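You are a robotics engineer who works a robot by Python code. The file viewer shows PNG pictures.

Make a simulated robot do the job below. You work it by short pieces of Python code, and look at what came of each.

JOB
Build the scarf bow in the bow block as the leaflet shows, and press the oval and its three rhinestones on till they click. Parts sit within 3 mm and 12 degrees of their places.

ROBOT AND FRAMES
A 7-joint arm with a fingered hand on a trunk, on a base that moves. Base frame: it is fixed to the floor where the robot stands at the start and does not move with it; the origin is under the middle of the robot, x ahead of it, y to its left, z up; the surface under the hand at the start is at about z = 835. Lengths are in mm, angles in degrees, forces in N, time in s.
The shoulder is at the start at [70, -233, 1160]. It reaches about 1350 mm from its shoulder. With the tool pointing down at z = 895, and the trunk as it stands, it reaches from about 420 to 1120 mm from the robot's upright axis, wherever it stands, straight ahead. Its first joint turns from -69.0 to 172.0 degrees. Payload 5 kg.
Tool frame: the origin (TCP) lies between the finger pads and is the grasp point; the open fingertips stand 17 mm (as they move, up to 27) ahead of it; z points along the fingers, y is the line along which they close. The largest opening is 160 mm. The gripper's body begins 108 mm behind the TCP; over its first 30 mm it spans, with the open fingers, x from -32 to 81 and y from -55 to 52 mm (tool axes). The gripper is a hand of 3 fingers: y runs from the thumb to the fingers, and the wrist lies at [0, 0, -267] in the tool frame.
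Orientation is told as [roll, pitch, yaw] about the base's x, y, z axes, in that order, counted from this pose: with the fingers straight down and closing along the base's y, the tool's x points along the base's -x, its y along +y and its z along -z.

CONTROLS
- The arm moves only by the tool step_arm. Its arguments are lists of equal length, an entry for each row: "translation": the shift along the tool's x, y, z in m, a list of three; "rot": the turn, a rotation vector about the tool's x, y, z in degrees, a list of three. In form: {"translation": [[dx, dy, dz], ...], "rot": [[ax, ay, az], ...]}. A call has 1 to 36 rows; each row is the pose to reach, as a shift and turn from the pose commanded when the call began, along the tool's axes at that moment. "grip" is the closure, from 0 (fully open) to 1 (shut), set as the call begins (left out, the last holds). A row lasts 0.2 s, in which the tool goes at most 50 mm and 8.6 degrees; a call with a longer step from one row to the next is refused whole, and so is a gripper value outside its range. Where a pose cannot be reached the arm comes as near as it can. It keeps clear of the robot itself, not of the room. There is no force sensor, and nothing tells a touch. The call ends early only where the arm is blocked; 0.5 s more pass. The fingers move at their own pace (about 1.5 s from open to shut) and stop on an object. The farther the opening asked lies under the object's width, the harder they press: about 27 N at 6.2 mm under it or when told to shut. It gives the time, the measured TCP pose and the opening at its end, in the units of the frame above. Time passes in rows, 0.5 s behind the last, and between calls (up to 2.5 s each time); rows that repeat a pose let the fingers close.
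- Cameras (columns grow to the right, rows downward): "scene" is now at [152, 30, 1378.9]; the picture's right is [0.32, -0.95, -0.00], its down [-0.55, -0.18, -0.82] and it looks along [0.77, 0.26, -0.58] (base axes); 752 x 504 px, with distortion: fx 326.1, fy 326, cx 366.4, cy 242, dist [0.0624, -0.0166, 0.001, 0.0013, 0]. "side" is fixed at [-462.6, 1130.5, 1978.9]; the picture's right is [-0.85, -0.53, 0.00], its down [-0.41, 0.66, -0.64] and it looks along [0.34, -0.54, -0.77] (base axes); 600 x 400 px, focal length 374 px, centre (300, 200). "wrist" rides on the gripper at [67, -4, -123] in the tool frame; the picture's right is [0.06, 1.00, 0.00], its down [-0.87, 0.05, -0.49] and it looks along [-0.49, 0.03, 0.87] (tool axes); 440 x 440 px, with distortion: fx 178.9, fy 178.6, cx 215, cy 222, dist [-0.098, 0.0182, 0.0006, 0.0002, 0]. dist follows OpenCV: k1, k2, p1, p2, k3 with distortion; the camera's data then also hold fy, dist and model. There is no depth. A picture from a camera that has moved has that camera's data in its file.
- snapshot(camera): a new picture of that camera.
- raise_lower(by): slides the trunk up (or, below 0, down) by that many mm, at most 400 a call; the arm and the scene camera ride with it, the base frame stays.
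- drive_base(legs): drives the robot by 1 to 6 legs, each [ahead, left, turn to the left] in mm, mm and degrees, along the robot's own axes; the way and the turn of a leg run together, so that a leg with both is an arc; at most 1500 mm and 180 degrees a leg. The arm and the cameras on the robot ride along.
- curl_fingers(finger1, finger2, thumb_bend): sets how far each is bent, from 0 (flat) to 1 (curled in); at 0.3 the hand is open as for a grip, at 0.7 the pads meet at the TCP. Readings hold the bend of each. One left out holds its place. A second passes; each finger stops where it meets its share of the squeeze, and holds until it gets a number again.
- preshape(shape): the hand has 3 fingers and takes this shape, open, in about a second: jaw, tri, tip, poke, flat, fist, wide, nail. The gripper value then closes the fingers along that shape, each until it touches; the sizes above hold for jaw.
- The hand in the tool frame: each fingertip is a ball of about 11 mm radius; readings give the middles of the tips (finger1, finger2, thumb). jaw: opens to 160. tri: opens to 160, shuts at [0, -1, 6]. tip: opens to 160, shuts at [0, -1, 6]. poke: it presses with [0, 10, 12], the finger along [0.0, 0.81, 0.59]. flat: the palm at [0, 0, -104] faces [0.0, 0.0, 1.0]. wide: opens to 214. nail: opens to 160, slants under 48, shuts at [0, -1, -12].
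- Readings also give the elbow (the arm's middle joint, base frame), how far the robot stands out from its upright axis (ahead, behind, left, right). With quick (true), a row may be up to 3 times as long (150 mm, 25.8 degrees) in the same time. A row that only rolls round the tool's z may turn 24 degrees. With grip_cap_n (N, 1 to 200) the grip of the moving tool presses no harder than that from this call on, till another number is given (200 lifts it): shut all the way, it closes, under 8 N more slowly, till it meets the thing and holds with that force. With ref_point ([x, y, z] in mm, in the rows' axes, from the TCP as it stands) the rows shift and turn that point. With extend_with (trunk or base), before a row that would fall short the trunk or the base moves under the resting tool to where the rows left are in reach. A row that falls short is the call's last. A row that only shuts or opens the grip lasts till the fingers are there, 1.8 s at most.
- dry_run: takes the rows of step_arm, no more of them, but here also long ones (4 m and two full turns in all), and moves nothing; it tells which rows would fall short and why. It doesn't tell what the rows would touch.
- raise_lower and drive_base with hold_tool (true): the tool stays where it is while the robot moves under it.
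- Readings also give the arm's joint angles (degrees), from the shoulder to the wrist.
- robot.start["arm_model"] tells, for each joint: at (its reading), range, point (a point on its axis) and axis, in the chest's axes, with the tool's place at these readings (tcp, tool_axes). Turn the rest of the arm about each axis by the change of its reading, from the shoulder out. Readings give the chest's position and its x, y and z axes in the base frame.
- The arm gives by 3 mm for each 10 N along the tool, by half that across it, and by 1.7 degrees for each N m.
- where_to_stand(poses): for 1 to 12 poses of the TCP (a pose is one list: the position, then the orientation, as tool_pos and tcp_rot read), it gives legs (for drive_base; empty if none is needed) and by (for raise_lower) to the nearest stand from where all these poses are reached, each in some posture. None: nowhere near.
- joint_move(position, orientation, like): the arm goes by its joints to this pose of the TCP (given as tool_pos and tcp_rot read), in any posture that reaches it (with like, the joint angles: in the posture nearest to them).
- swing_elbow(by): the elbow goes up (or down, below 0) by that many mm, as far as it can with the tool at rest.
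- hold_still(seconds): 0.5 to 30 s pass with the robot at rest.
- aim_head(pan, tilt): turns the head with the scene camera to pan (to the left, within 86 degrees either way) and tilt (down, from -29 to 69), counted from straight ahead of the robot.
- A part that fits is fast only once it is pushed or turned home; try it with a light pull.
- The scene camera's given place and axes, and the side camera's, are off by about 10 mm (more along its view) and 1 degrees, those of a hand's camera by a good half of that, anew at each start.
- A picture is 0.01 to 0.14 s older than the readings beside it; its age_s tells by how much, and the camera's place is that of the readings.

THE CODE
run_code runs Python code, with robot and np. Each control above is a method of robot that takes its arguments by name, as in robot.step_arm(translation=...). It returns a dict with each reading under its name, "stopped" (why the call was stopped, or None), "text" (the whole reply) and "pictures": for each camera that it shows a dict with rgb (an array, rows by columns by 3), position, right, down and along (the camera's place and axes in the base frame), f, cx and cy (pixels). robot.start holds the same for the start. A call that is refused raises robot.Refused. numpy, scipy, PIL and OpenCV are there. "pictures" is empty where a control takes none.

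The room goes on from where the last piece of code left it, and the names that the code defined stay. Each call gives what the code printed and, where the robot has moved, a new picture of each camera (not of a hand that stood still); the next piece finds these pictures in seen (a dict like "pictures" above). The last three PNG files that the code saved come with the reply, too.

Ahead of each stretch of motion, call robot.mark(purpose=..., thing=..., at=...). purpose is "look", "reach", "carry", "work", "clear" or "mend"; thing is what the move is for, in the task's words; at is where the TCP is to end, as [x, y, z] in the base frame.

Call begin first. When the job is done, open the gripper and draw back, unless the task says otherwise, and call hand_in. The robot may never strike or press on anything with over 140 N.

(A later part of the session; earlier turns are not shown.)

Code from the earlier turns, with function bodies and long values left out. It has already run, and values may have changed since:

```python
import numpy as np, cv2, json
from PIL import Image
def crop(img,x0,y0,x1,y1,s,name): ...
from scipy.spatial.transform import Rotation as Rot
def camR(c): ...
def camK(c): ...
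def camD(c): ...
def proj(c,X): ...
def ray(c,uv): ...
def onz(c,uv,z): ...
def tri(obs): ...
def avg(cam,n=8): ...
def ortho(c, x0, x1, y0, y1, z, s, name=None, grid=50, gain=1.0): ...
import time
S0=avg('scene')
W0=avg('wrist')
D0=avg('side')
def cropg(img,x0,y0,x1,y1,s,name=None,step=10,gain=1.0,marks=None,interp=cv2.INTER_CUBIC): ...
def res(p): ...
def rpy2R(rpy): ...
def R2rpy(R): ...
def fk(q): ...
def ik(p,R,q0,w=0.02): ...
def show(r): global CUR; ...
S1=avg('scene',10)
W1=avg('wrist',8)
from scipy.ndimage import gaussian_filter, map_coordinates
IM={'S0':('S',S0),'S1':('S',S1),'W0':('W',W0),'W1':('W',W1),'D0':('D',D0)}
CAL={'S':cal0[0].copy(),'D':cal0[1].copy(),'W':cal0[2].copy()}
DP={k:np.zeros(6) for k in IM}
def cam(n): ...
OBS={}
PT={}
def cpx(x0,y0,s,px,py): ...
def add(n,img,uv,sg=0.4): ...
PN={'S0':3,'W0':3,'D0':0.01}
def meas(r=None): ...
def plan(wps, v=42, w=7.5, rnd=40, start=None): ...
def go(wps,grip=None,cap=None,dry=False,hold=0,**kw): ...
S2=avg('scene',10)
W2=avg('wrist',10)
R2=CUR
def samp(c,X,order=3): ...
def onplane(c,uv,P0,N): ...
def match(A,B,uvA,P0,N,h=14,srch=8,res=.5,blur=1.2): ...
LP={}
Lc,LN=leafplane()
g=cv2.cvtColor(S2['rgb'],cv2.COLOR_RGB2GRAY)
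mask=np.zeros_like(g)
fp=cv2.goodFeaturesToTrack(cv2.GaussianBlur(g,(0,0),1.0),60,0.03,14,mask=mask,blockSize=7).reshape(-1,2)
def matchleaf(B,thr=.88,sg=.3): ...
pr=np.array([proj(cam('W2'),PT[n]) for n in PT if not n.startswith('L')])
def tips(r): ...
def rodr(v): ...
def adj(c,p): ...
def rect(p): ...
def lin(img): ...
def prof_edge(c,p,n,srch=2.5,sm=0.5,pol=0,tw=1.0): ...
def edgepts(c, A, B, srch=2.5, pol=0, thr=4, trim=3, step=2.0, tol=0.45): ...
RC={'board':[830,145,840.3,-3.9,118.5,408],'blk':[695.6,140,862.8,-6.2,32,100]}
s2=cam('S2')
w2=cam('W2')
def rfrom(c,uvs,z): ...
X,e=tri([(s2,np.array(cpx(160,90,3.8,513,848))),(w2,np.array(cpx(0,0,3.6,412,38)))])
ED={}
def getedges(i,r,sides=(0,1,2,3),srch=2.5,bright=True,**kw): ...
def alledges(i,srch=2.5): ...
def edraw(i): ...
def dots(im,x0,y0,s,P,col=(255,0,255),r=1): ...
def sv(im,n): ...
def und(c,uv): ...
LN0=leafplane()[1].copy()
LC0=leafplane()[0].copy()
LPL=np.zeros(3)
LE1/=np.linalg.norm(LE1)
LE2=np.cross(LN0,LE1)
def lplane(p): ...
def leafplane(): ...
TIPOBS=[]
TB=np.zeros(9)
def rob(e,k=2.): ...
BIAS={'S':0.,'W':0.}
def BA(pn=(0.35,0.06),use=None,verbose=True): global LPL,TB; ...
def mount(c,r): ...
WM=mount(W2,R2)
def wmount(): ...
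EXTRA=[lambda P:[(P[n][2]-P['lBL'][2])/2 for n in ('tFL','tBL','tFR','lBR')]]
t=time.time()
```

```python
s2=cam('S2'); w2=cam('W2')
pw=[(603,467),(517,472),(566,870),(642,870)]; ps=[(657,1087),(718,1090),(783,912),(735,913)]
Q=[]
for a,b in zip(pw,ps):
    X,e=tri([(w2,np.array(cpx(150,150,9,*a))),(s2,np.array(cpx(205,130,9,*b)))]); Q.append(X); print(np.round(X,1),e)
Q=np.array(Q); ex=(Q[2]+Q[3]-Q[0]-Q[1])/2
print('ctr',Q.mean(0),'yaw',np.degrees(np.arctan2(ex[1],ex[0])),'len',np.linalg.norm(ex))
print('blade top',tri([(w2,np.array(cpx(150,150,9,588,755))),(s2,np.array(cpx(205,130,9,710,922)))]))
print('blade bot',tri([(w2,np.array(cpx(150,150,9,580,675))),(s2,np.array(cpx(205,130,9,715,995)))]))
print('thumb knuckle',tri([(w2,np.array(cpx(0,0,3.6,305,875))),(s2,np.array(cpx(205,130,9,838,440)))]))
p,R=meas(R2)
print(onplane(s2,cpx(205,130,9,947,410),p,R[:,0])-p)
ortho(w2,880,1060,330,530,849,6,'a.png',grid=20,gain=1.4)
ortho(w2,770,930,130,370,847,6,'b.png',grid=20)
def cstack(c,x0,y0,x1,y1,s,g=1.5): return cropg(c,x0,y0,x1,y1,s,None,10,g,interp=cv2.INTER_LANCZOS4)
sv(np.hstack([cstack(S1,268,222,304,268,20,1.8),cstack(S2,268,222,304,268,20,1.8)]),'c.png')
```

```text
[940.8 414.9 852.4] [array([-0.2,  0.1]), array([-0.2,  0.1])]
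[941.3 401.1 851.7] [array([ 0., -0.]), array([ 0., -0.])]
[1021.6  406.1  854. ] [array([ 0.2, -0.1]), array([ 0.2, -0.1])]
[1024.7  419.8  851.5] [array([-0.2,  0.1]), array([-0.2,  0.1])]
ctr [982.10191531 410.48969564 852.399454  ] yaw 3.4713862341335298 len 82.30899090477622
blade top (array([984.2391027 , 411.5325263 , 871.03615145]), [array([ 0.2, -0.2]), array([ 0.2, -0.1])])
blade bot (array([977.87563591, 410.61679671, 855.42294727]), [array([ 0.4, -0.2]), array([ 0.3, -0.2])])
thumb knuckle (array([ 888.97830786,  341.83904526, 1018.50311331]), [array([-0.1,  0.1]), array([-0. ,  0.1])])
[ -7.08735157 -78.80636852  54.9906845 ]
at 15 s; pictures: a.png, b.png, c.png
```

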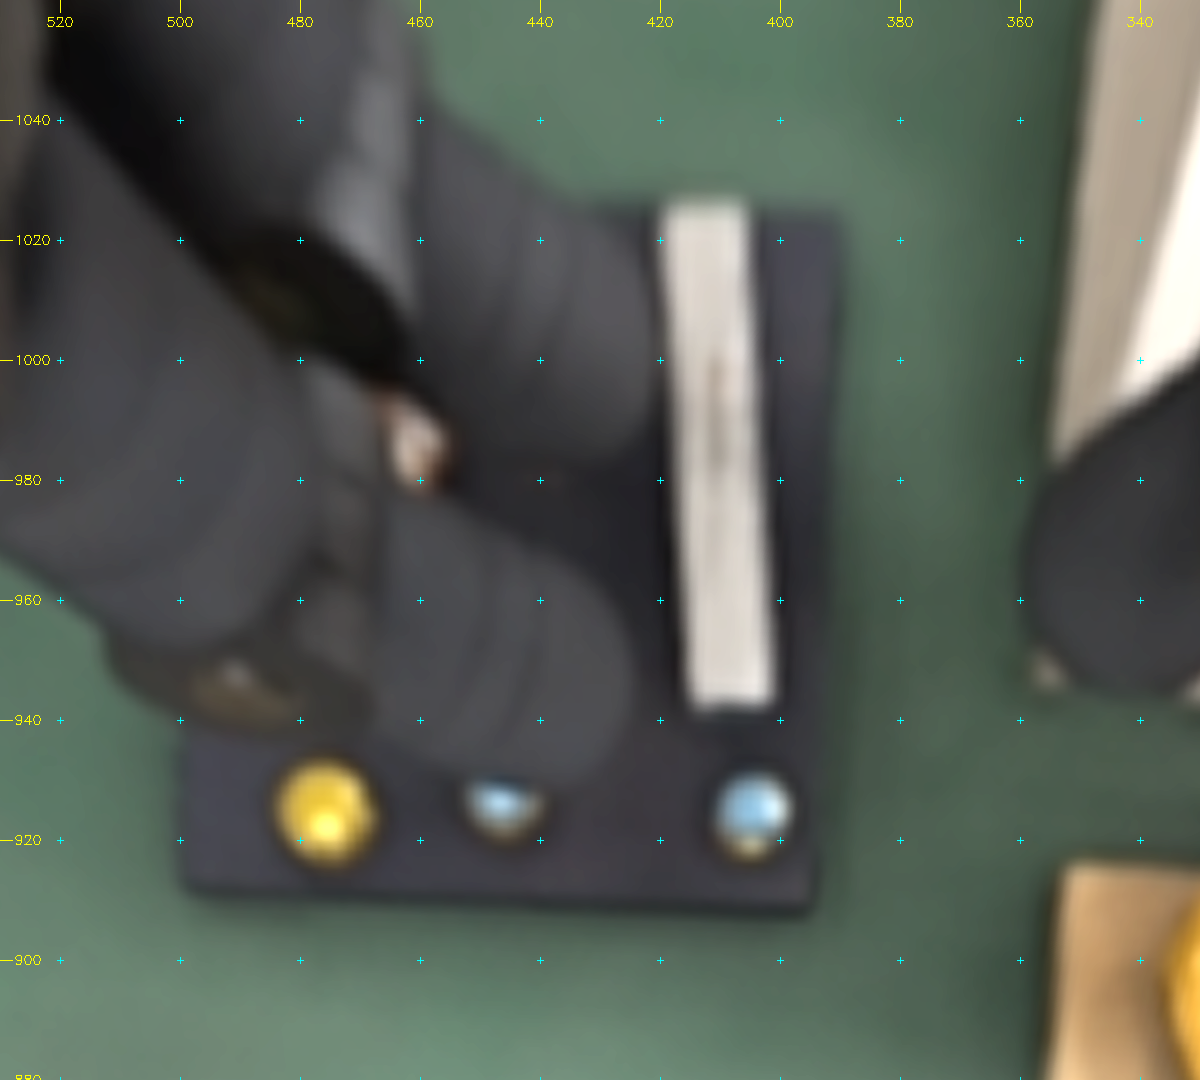

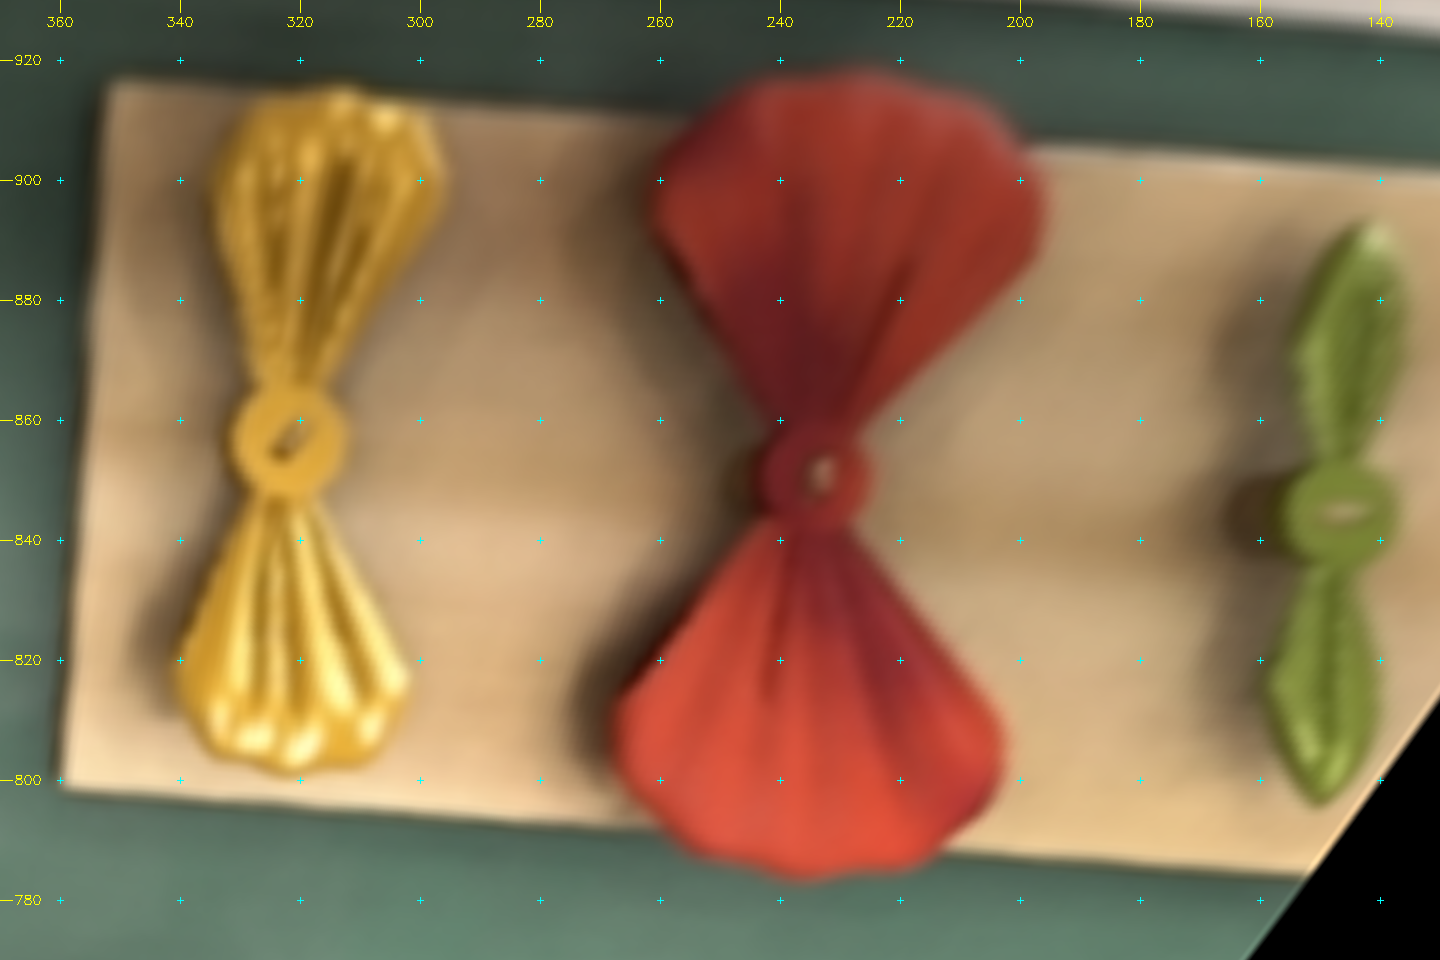

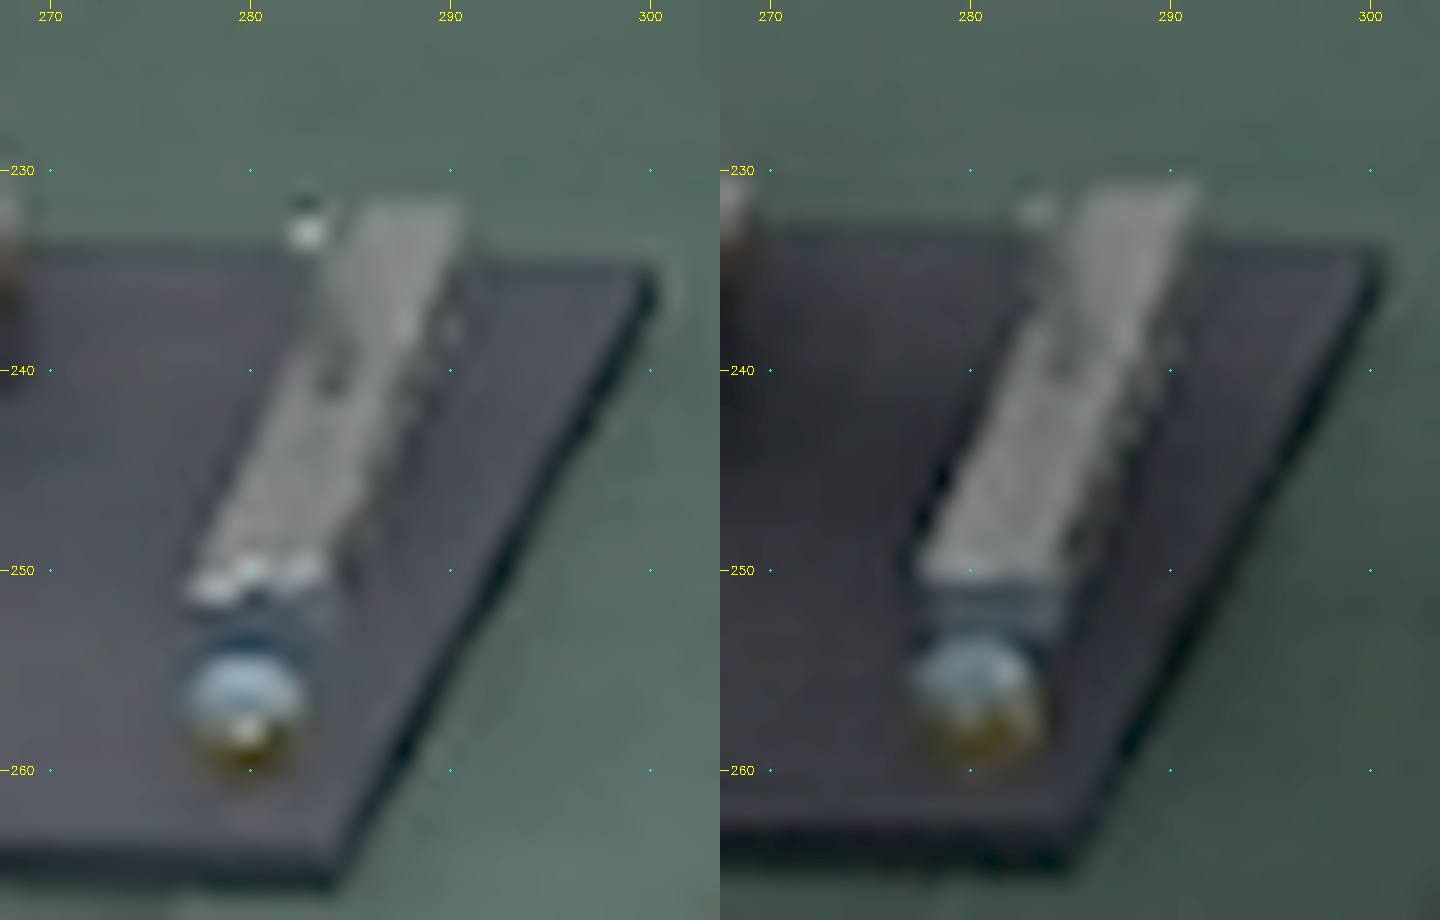

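```python
p,R=meas(R2)
def tl(X): return np.round(R.T@(X-p),1)
for nm,a,b in (('f1 j2',cpx(150,150,9,1050,465),cpx(205,130,9,280,655)),('f1 knuckle',cpx(0,0,3.6,1120,848),cpx(205,130,9,150,455)),('th j2',cpx(0,0,3.6,522,783),cpx(205,130,9,742,615))):
    X,e=tri([(w2,np.array(a)),(s2,np.array(b))]); print(nm,tl(X),e)
ims=[ortho(cam(i),940,1050,420,520,860,6,None,grid=20,gain=1.5) for i in ('S0','S2','D0')]
sv(np.hstack(ims),'a.png')
sv(np.hstack([cstack(S0,305,185,335,210,20,1.6),cstack(S1,242,222,272,247,20,1.6),cstack(D0,90,122,120,147,20,1.2)]),'b.png')
```

```text
f1 j2 [ 25.6  44.6 -12.9] [array([-1. ,  0.4]), array([-0.5,  0. ])]
f1 knuckle [ 22.4  61.6 -49.4] [array([-0.9,  0.1]), array([-0.3, -0.1])]
th j2 [ 12.1 -40.1 -19. ] [array([ 0.2, -0.2]), array([ 0.1, -0.1])]
at 15 s; pictures: a.png, b.png
```

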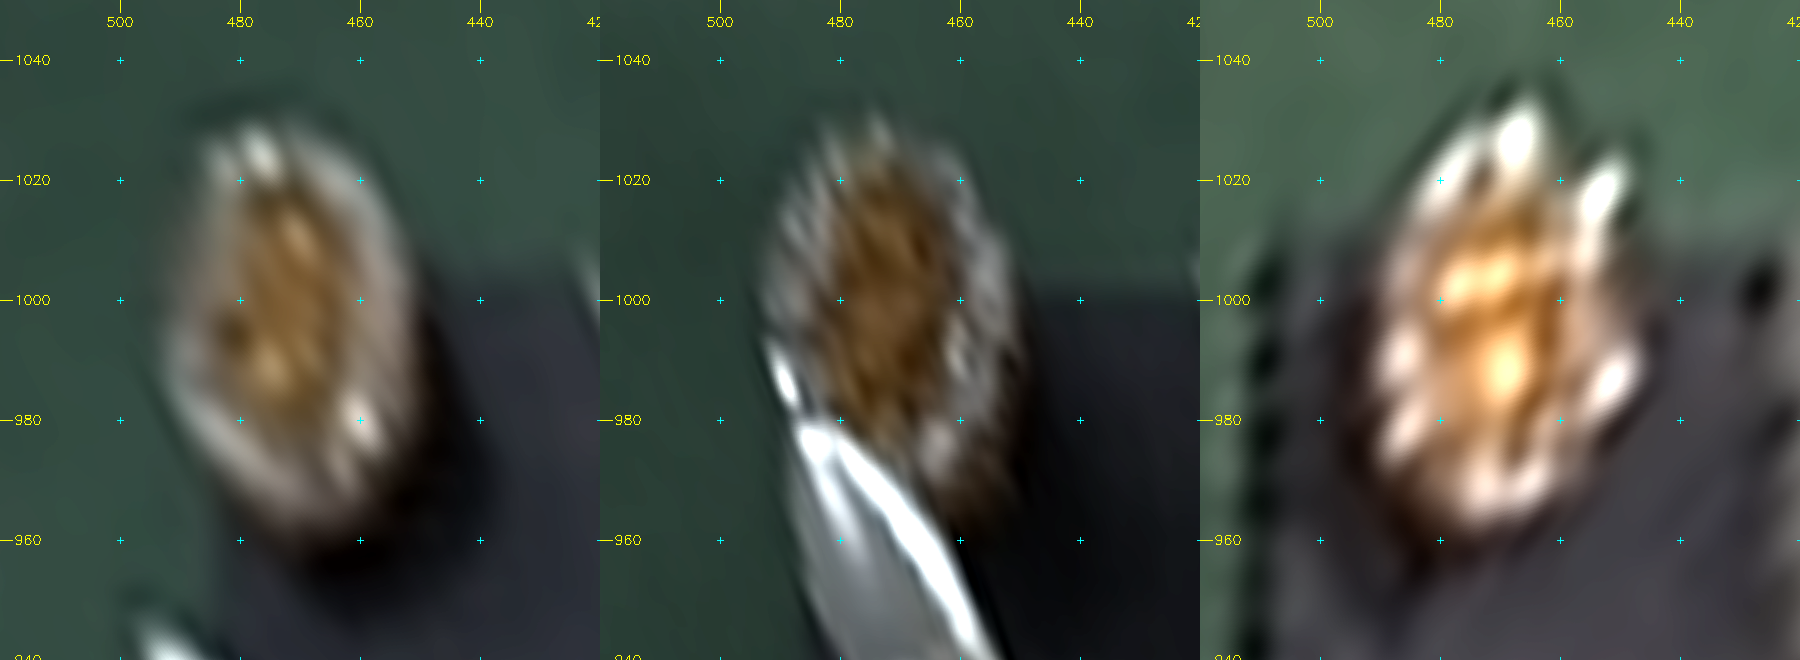

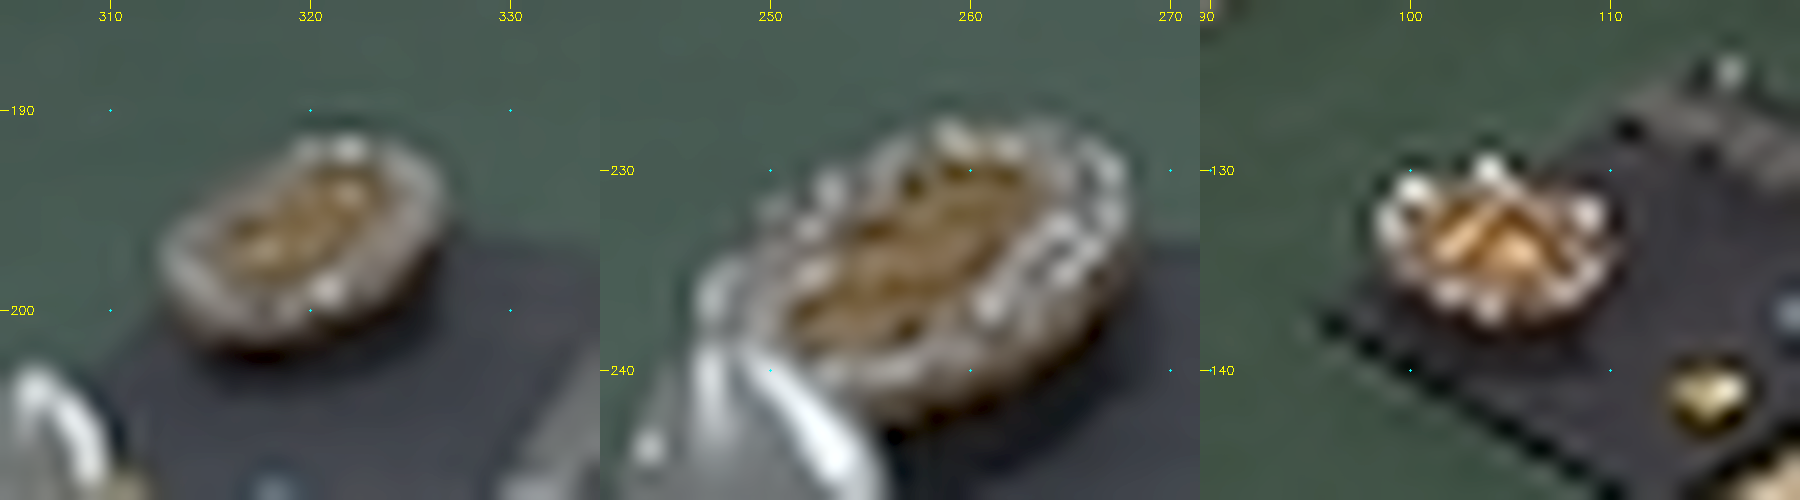

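```python
def snap(tag,n=8):
    global s_,w_
    S=avg('scene',n); W=avg('wrist',n)
    for c in (S,W):
        U,_,Vt=np.linalg.svd(camR(c)); c['right'],c['down'],c['along']=U@Vt
    IM['S'+tag]=('S',S); IM['W'+tag]=('W',W); RD[tag]=CUR
    m=mount(W,CUR); print('mount',np.round(m['position'],2),'rot',np.round(np.degrees(Rot.from_matrix(camR(m)@camR(WM).T).as_rotvec()),2),'scene',S['position'],np.round(S['along'],4))
    s_,w_=cam('S'+tag),cam('W'+tag)
    return s_,w_
RD={'2':R2}
robot.mark(purpose='reach',thing='clip',at=[962,409,860])
r=go([([961,409.5,890],[0,0,3.5])],grip=0.80,v=35)
snap('3')
CLIP=np.array([982.1,410.5,852.4,3.5,82,13.5])
def outline(p,n=12):
    Q=rect(p); return np.concatenate([np.linspace(Q[i],Q[(i+1)%4],n) for i in range(4)])
im=cropg(w_,140,130,310,290,8,None,20,1.4,marks=proj(w_,tips(CUR))); sv(dots(im,140,130,8,proj(w_,outline(CLIP)),r=2),'a.png')
im=cropg(s_,220,170,335,275,10,None,20,1.8,marks=proj(s_,tips(CUR))); sv(dots(im,220,170,10,proj(s_,outline(CLIP)),r=2),'b.png')
```

```text
6 rows
{'stopped': None, 'time_s': 17.5, 'tool_pos': [960.2, 409.6, 890.3], 'tcp_rot': [-0.3, 0.0, 3.3], 'opening': 33.1, 'shape': 'tip', 'bend': [0.62, 0.62, 0.62], 'fingertips': [[14.7, 25.9, 5.9], [-15.0, 25.7, 5.8], [0.1, -28.3, 5.3]], 'joint angles': [133.4, -3.1, -117.2, 85.7, -63.9, 45.1, 85.4], 'robot x, y, heading': [232.1, 204.1, 0.1], 'chest position': [238.1, 204.9, 958.9]}
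mount [  65.38   -3.69 -124.48] rot [-0.09  0.05 -0.01] scene [ 393.2  211.2 1192. ] [ 0.8798  0.0473 -0.4731]
at 18 s; pictures: scene, wrist, side, a.png, b.png
```

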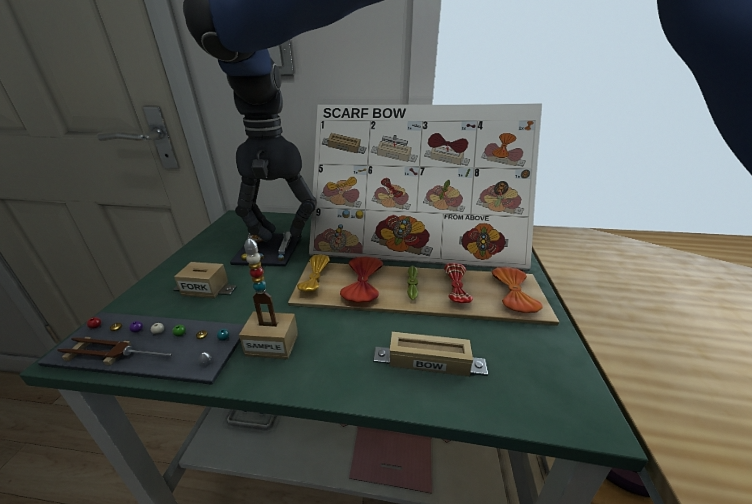

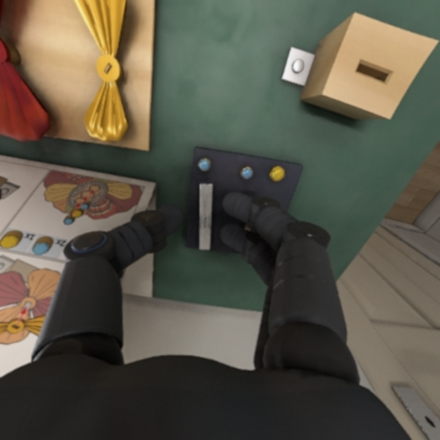

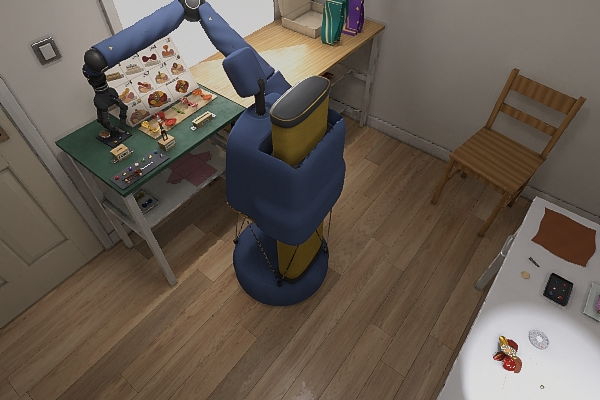

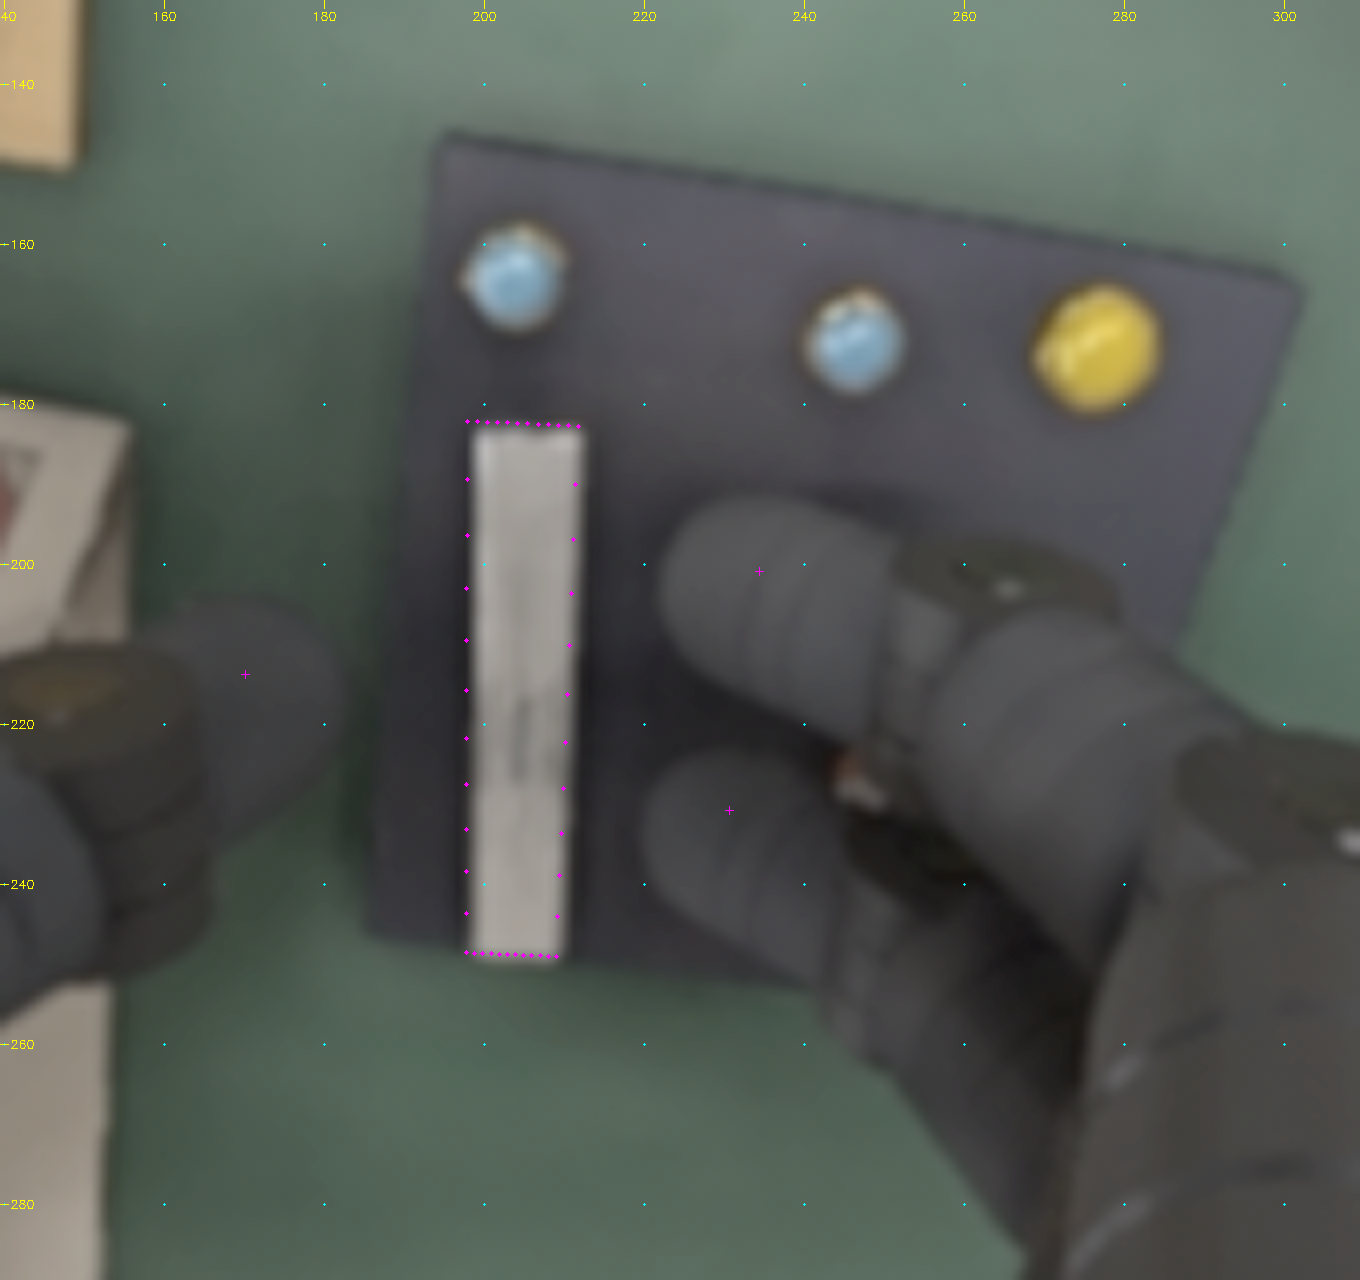

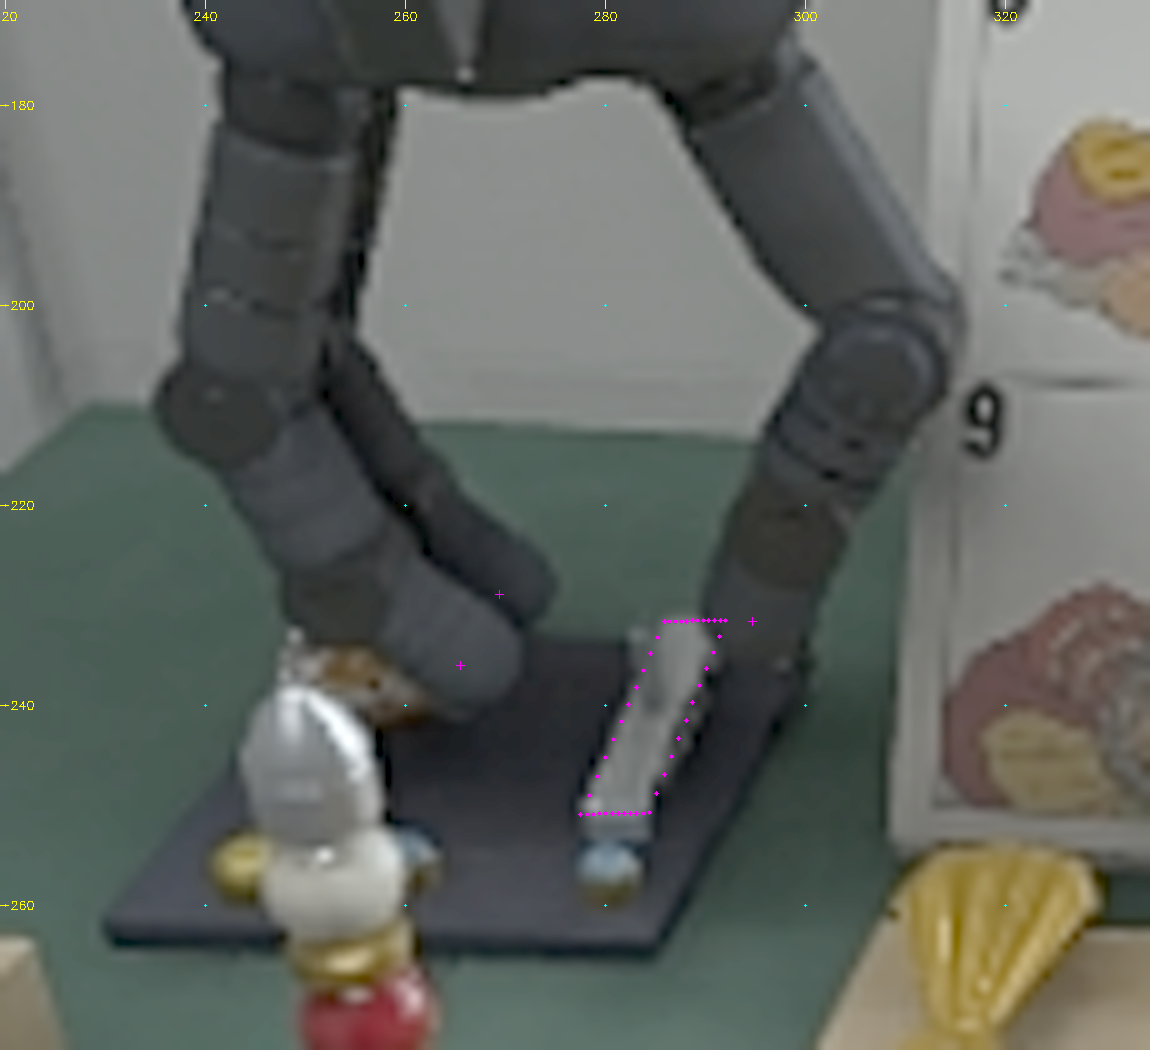

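```python
print(r['text'])
for nm,c in (('step',r['pictures'].get('wrist')),('snap',IM['W3'][1]),('seen',seen['wrist'])):
    if c is not None:
        m=mount(c,r); print(nm,c['position'],c['along'],np.round(m['position'],2),c['age_s'])
q=robot.snapshot(camera='wrist'); print([k for k in q])
d=robot.dry_run(translation=[[0,0,0]],rot=[[0,0,0]]); print(d['text'],[k for k in d])
def fkw(r):
    p,R,_=fk(np.array(r['joint angles'])); A=np.array(r['chest axes']).T; return np.array(r['chest position'])+A@p,R2rpy(A@R)
for rr in (robot.start,R2,r): print(rr['tool_pos'],rr['tcp_rot'],np.round(fkw(rr),1))
print(w_['position'], 'calibrated mount',adj(WM,CAL['W'])['position'])
```

```text
time_s: 17.5
tool_pos: [960.2, 409.6, 890.3]
tcp_rot: [-0.3, 0.0, 3.3]
opening: 33.1
shape: tip
bend: [0.62, 0.62, 0.62]
fingertips: [[14.7, 25.9, 5.9], [-15.0, 25.7, 5.8], [0.1, -28.3, 5.3]]
joint angles: [133.4, -3.1, -117.2, 85.7, -63.9, 45.1, 85.4]
elbow: [718.6, 37.0, 1330.4]
joints allow a turn about the tool's z of: [90.0, -160.0]
trunk travel left (down, up): [-350.0, 590.0]
robot x, y, heading: [232.1, 204.1, 0.1]
stands out: [782.0, 280.0, 281.0, 308.0]
chest position: [238.1, 204.9, 958.9]
chest axes: [[1.0, -0.0002, -0.0044], [0.0002, 1.0, 0.0008], [0.0044, -0.0008, 1.0]]
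head pan, tilt: [3.1, 28.0]
snap [ 895.1  402.8 1014.8] [ 0.48874159  0.05529344 -0.87067462] [  65.38   -3.69 -124.48] 0.039
seen [ 895.1  402.8 1014.8] [ 0.4887  0.0553 -0.8707] [  65.38   -3.69 -124.48] 0.039
['stopped', 'text', 'taken', 'pictures']
every row is in reach
fingertips at the last pose, as now bent (base frame): [[945.0, 435.0, 884.0], [975.0, 437.0, 884.0], [964.0, 382.0, 885.0]] ['stopped', 'text', 'every row is in reach', 'fingertips at the last pose, as now bent (base frame)', 'pictures']
[791.6, 116.3, 1082.7] [0.1, 0.2, 0.1] [[ 7.8730e+02  1.1780e+02  1.0844e+03]
 [-0.0000e+00 -2.0000e-01  0.0000e+00]]
[908.0, 403.4, 965.2] [-0.1, -0.2, -5.0] [[ 9.027e+02  4.054e+02  9.681e+02]
 [-2.000e-01 -6.000e-01 -5.100e+00]]
[960.2, 409.6, 890.3] [-0.3, 0.0, 3.3] [[ 9.562e+02  4.111e+02  8.925e+02]
 [-3.000e-01 -3.000e-01  3.300e+00]]
[ 886.97319249  412.37520941 1021.78830654] calibrated mount [  74.28145116    6.00327469 -128.66432894]
at 18 s; pictures: scene, wrist, side
```

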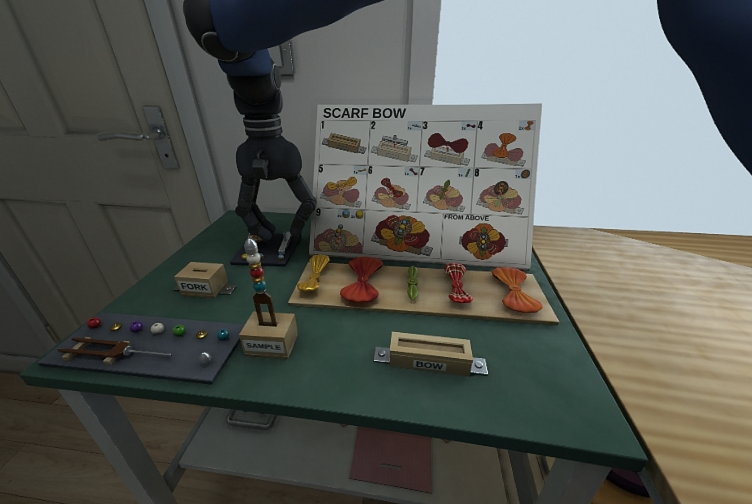

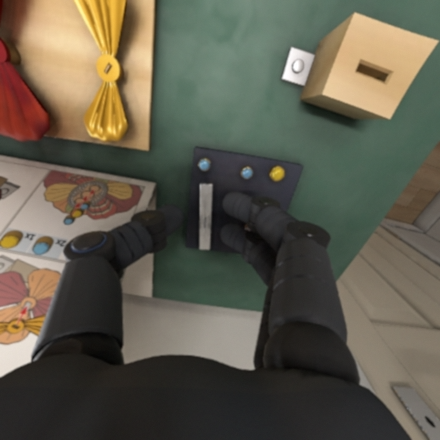

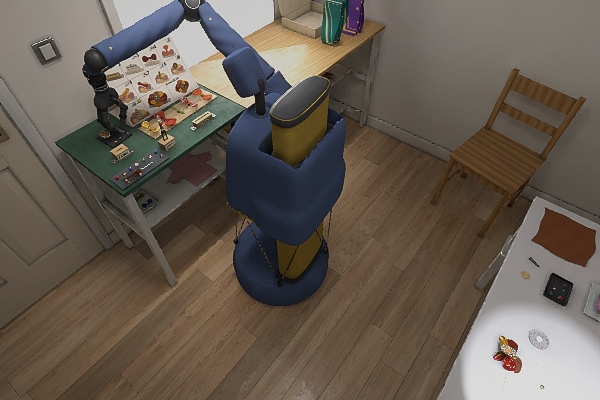

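```python
RC['clip']=CLIP.copy()
for i in ('S3','W3'): alledges(i,3)
for i in ('S1','S2','W2','W3'): getedges(i,'clip',(0,1,2,3) if i[0]=='W' else (0,2,3),srch=2,trim=1.5,step=1.0)
matchleaf('S3',sg=.15); matchleaf('W3')
for i in ('W2','W3'): getedges(i,'pad',(0,1,2,3),bright=False,srch=3,thr=2)
for k in [k for k in ED if k[1]=='pad' and k[0][0]=='W' and k[2] in (0,)]: ED.pop(k)
PN['W3']=10
BA()
for i in ('W3',): alledges(i,2)
getedges('W3','pad',(1,2,3),bright=False,srch=3,thr=2)
matchleaf('W3'); BA()
W3=IM['W3'][1]
sv(dots(cropg(W3,0,0,440,340,3.4,None,0,1.2,marks=[OBS[n]['W3'][:2] for n in LP if 'W3' in OBS[n]]),0,0,3.4,edraw('W3')),'a.png')
for i,rr in (('W0',robot.start),('W2',R2),('W3',RD['3'])):
    m=mount(adj(IM[i][1],DP[i]),rr); print(i,np.round(m['position'],2))
```

```text
S3 leaf matches 60
W3 leaf matches 1
it 4 cost 473.9
S [ 5.34  2.71  1.29 -1.6  -0.16  0.91] +- [1.25 1.27 1.53 0.11 0.1  0.08]
D [-2.33 -1.7  -2.36  0.41  0.29 -0.21] +- [6.97 6.8  5.81 0.18 0.2  0.18]
W [10.45 -2.52 -9.49 -0.56 -0.18  0.57] +- [0.76 0.81 1.39 0.12 0.08 0.11]
S0 337 19.9 dp [ 0.17  0.6  -0.83 -0.   -0.01 -0.01]
S1 547 62.9 dp [ 0.02 -0.05 -0.04 -0.   -0.    0.  ]
W0 422 98.5 dp [ 0.19  0.98 -0.22  0.09 -0.03 -0.05]
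W1 408 63.3 dp [ 0.1  -0.04  0.1   0.01  0.    0.03]
D0 120 8.4 dp [-0. -0. -0.  0.  0. -0.]
S2 434 39.2 dp [-0.06 -0.07  0.11 -0.    0.    0.  ]
W2 380 68.7 dp [-0.04  0.02 -0.15 -0.04 -0.   -0.01]
S3 519 64.0 dp [0.03 0.06 0.02 0.   0.   0.  ]
W3 430 26.1 dp [-1.61 -1.08  0.45 -0.23  0.2   0.05]
board [843.54 149.92 842.89  -4.01 120.04 410.35] +- [1.16 0.79 1.21 0.12]
blk [696.   144.63 864.92  -5.86  32.4  100.43] +- [1.16 0.86 1.25 0.17]
rec [695.58 144.42 864.88  -5.85  14.56  82.63] +- [1.16 0.86 1.25 0.17]
pad [973.82 445.84 841.79  -2.73 120.43 111.92] +- [9.   0.94 1.29 0.23]
fork [839.6  515.29 875.81  -5.76  44.15  60.23] +- [1.18 0.88 1.19 0.18]
samp [716.26 359.95 875.51  -3.49  44.21  60.11] +- [1.14 0.86 1.23 0.21]
clip [982.32 410.49 852.43   3.48  81.28  12.75] +- [1.21 0.8  1.23 0.27]
tipbias [-0.4  0.5 -0.1 -0.6  0.9 -0.3  0.8 -1.5  0.5] edge [-0.09 -0.15]
W3 leaf matches 1
it 1 cost 473.8
S [ 5.34  2.67  1.27 -1.6  -0.16  0.91] +- [1.25 1.27 1.53 0.11 0.1  0.08]
D [-2.34 -1.71 -2.39  0.41  0.29 -0.21] +- [6.97 6.8  5.81 0.18 0.2  0.18]
W [10.45 -2.51 -9.51 -0.56 -0.18  0.57] +- [0.76 0.81 1.39 0.12 0.08 0.11]
S0 337 19.9 dp [ 0.17  0.6  -0.83 -0.   -0.01 -0.01]
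S1 547 63.1 dp [ 0.02 -0.05 -0.04 -0.   -0.    0.  ]
W0 422 98.4 dp [ 0.19  0.98 -0.23  0.09 -0.03 -0.05]
W1 408 63.3 dp [ 0.1  -0.04  0.1   0.01  0.    0.03]
D0 120 8.4 dp [-0. -0. -0.  0.  0. -0.]
S2 434 39.2 dp [-0.06 -0.07  0.11 -0.    0.    0.  ]
W2 380 68.2 dp [-0.05  0.02 -0.15 -0.03 -0.   -0.01]
S3 519 64.1 dp [0.03 0.06 0.02 0.   0.   0.  ]
W3 431 26.4 dp [-1.61 -1.06  0.46 -0.22  0.2   0.05]
board [843.51 149.91 842.91  -4.01 120.04 410.34] +- [1.16 0.79 1.21 0.12]
blk [695.97 144.63 864.95  -5.86  32.41 100.44] +- [1.16 0.86 1.25 0.17]
rec [695.56 144.42 864.91  -5.85  14.55  82.63] +- [1.16 0.86 1.25 0.17]
pad [973.82 445.87 841.78  -2.72 120.42 111.91] +- [9.   0.94 1.29 0.23]
fork [839.58 515.29 875.82  -5.76  44.16  60.24] +- [1.18 0.88 1.19 0.18]
samp [716.24 359.95 875.53  -3.49  44.21  60.12] +- [1.14 0.86 1.23 0.21]
clip [982.3  410.49 852.43   3.48  81.27  12.76] +- [1.21 0.8  1.23 0.27]
tipbias [-0.4  0.5 -0.1 -0.6  0.9 -0.3  0.9 -1.5  0.5] edge [-0.09 -0.15]
W0 [  66.11   -5.04 -121.66]
W2 [  66.76   -4.03 -121.77]
W3 [  65.98   -5.34 -123.55]
at 18 s; pictures: a.png
```

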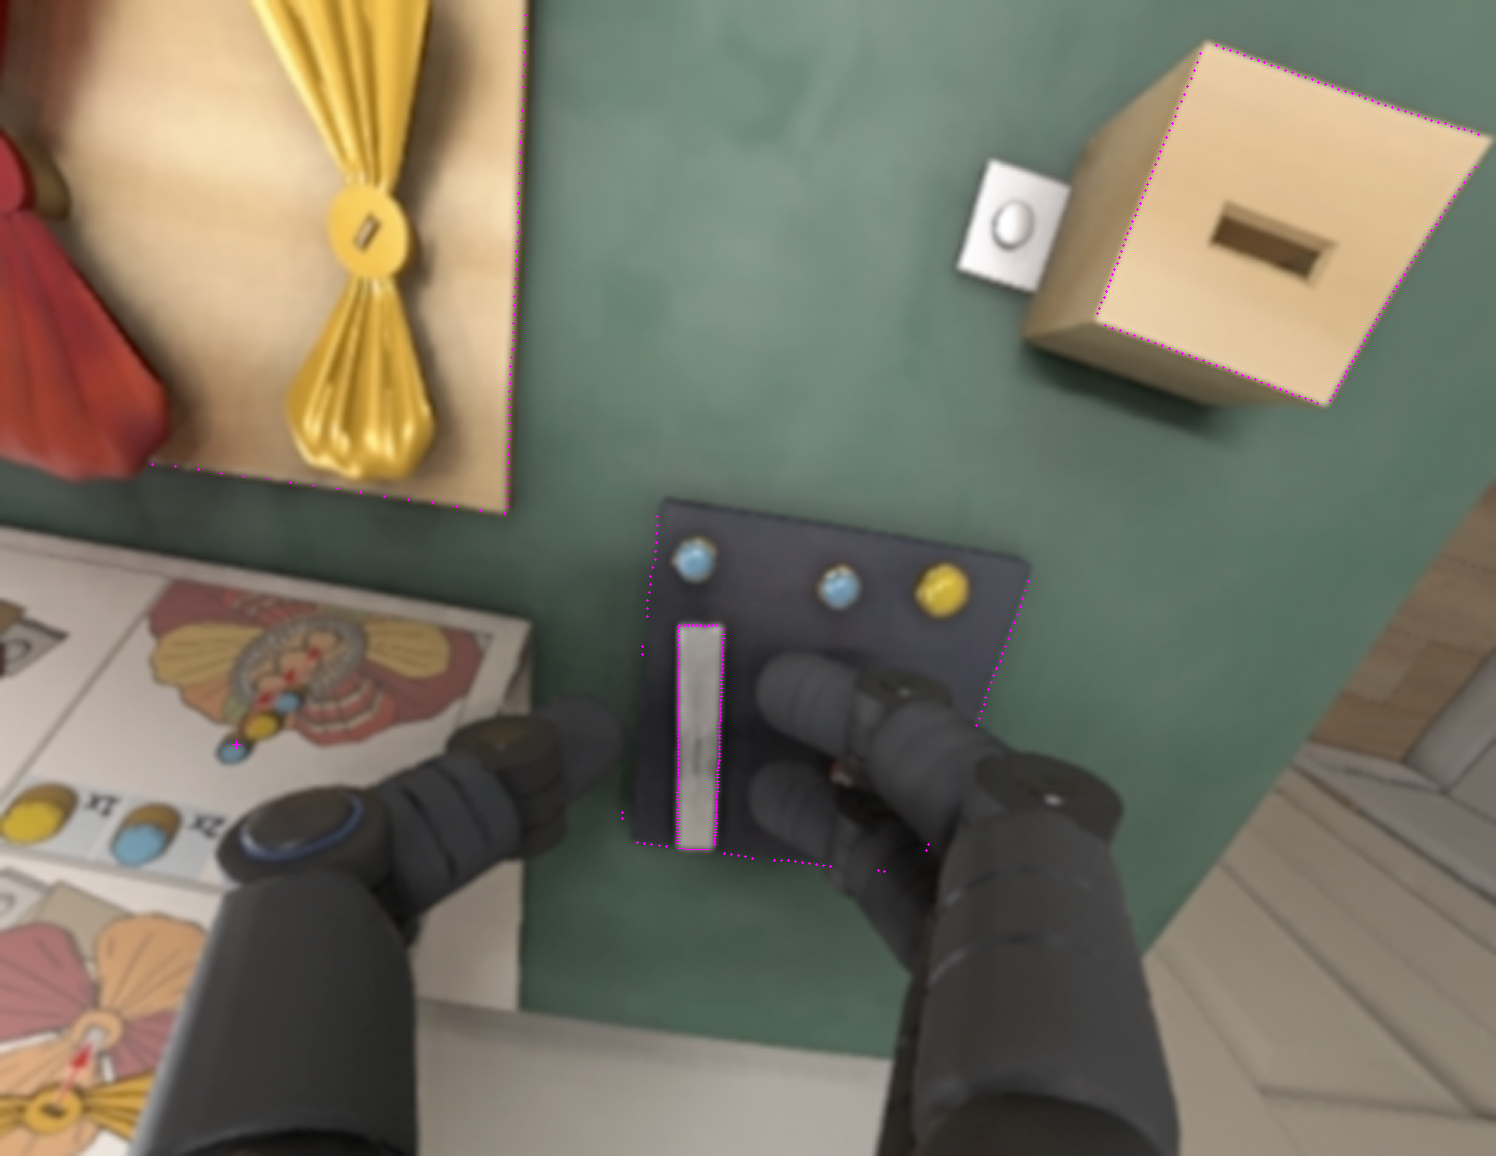

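```python
for i in IM:
    if i[0]=='W': PN[i]=2.5
WM['position']=np.array([66.5,-4.3,-122.3])
BA(verbose=False)
def toolpose(tag):
    c=cam('W'+tag); m=adj(WM,CAL['W']); R=camR(c).T@camR(m); return c['position']-R@m['position'],R
tp=toolpose('3'); print(np.round(tp[0],2),np.round(R2rpy(tp[1]),2),CUR['tool_pos'],np.round(RC['clip'],2),np.round(CAL['W'],2))
cl=RC['clip']; a=np.radians(cl[3]); tgt=np.array([cl[0]-20*np.cos(a),cl[1]-20*np.sin(a),cl[2]+8.2])
print(tgt)
def grip(g,cap=None,n=1):
    a={} if cap is None else {'grip_cap_n':cap}
    r=robot.step_arm(translation=[[0,0,0]]*n,rot=[[0,0,0]]*n,grip=g,**a); show(r); return r
r=go([(tgt,[0,0,cl[3]])],grip=0.86,v=14,start=tp)
snap('4',6)
im=cropg(w_,140,130,310,290,7,None,20,1.6,marks=proj(w_,tips(CUR))); sv(dots(im,140,130,7,proj(w_,outline(RC['clip'])),r=2),'a.png')
im=cropg(s_,220,180,335,275,10,None,20,1.8,marks=proj(s_,tips(CUR))); sv(dots(im,220,180,10,proj(s_,outline(RC['clip'])),r=2),'b.png')
```

```text
[961.13 409.32 892.17] [-0.29 -0.03  3.29] [960.2, 409.6, 890.3] [982.06 410.83 852.55   3.49  81.19  12.68] [10.54 -3.13 -9.31 -0.62 -0.14  0.54]
[962.09918064 409.61720097 860.75300087]
5 rows
{'stopped': None, 'time_s': 18.8, 'tool_pos': [962.1, 411.1, 861.2], 'tcp_rot': [0.5, 0.0, 3.3], 'opening': 22.2, 'shape': 'tip', 'bend': [0.64, 0.64, 0.65], 'fingertips': [[15.6, 20.9, 5.8], [-14.7, 22.2, 5.5], [0.5, -22.7, 5.0]], 'joint angles': [131.3, -2.5, -117.2, 87.1, -62.3, 42.5, 87.0], 'robot x, y, heading': [232.1, 204.1, 0.1], 'chest position': [237.7, 204.7, 959.0]}
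mount [  65.86   -4.94 -124.15] rot [-0.17  0.05  0.04] scene [ 392.7  211.  1192.1] [ 0.88    0.0474 -0.4727]
at 19 s; pictures: scene, wrist, side, a.png, b.png
```

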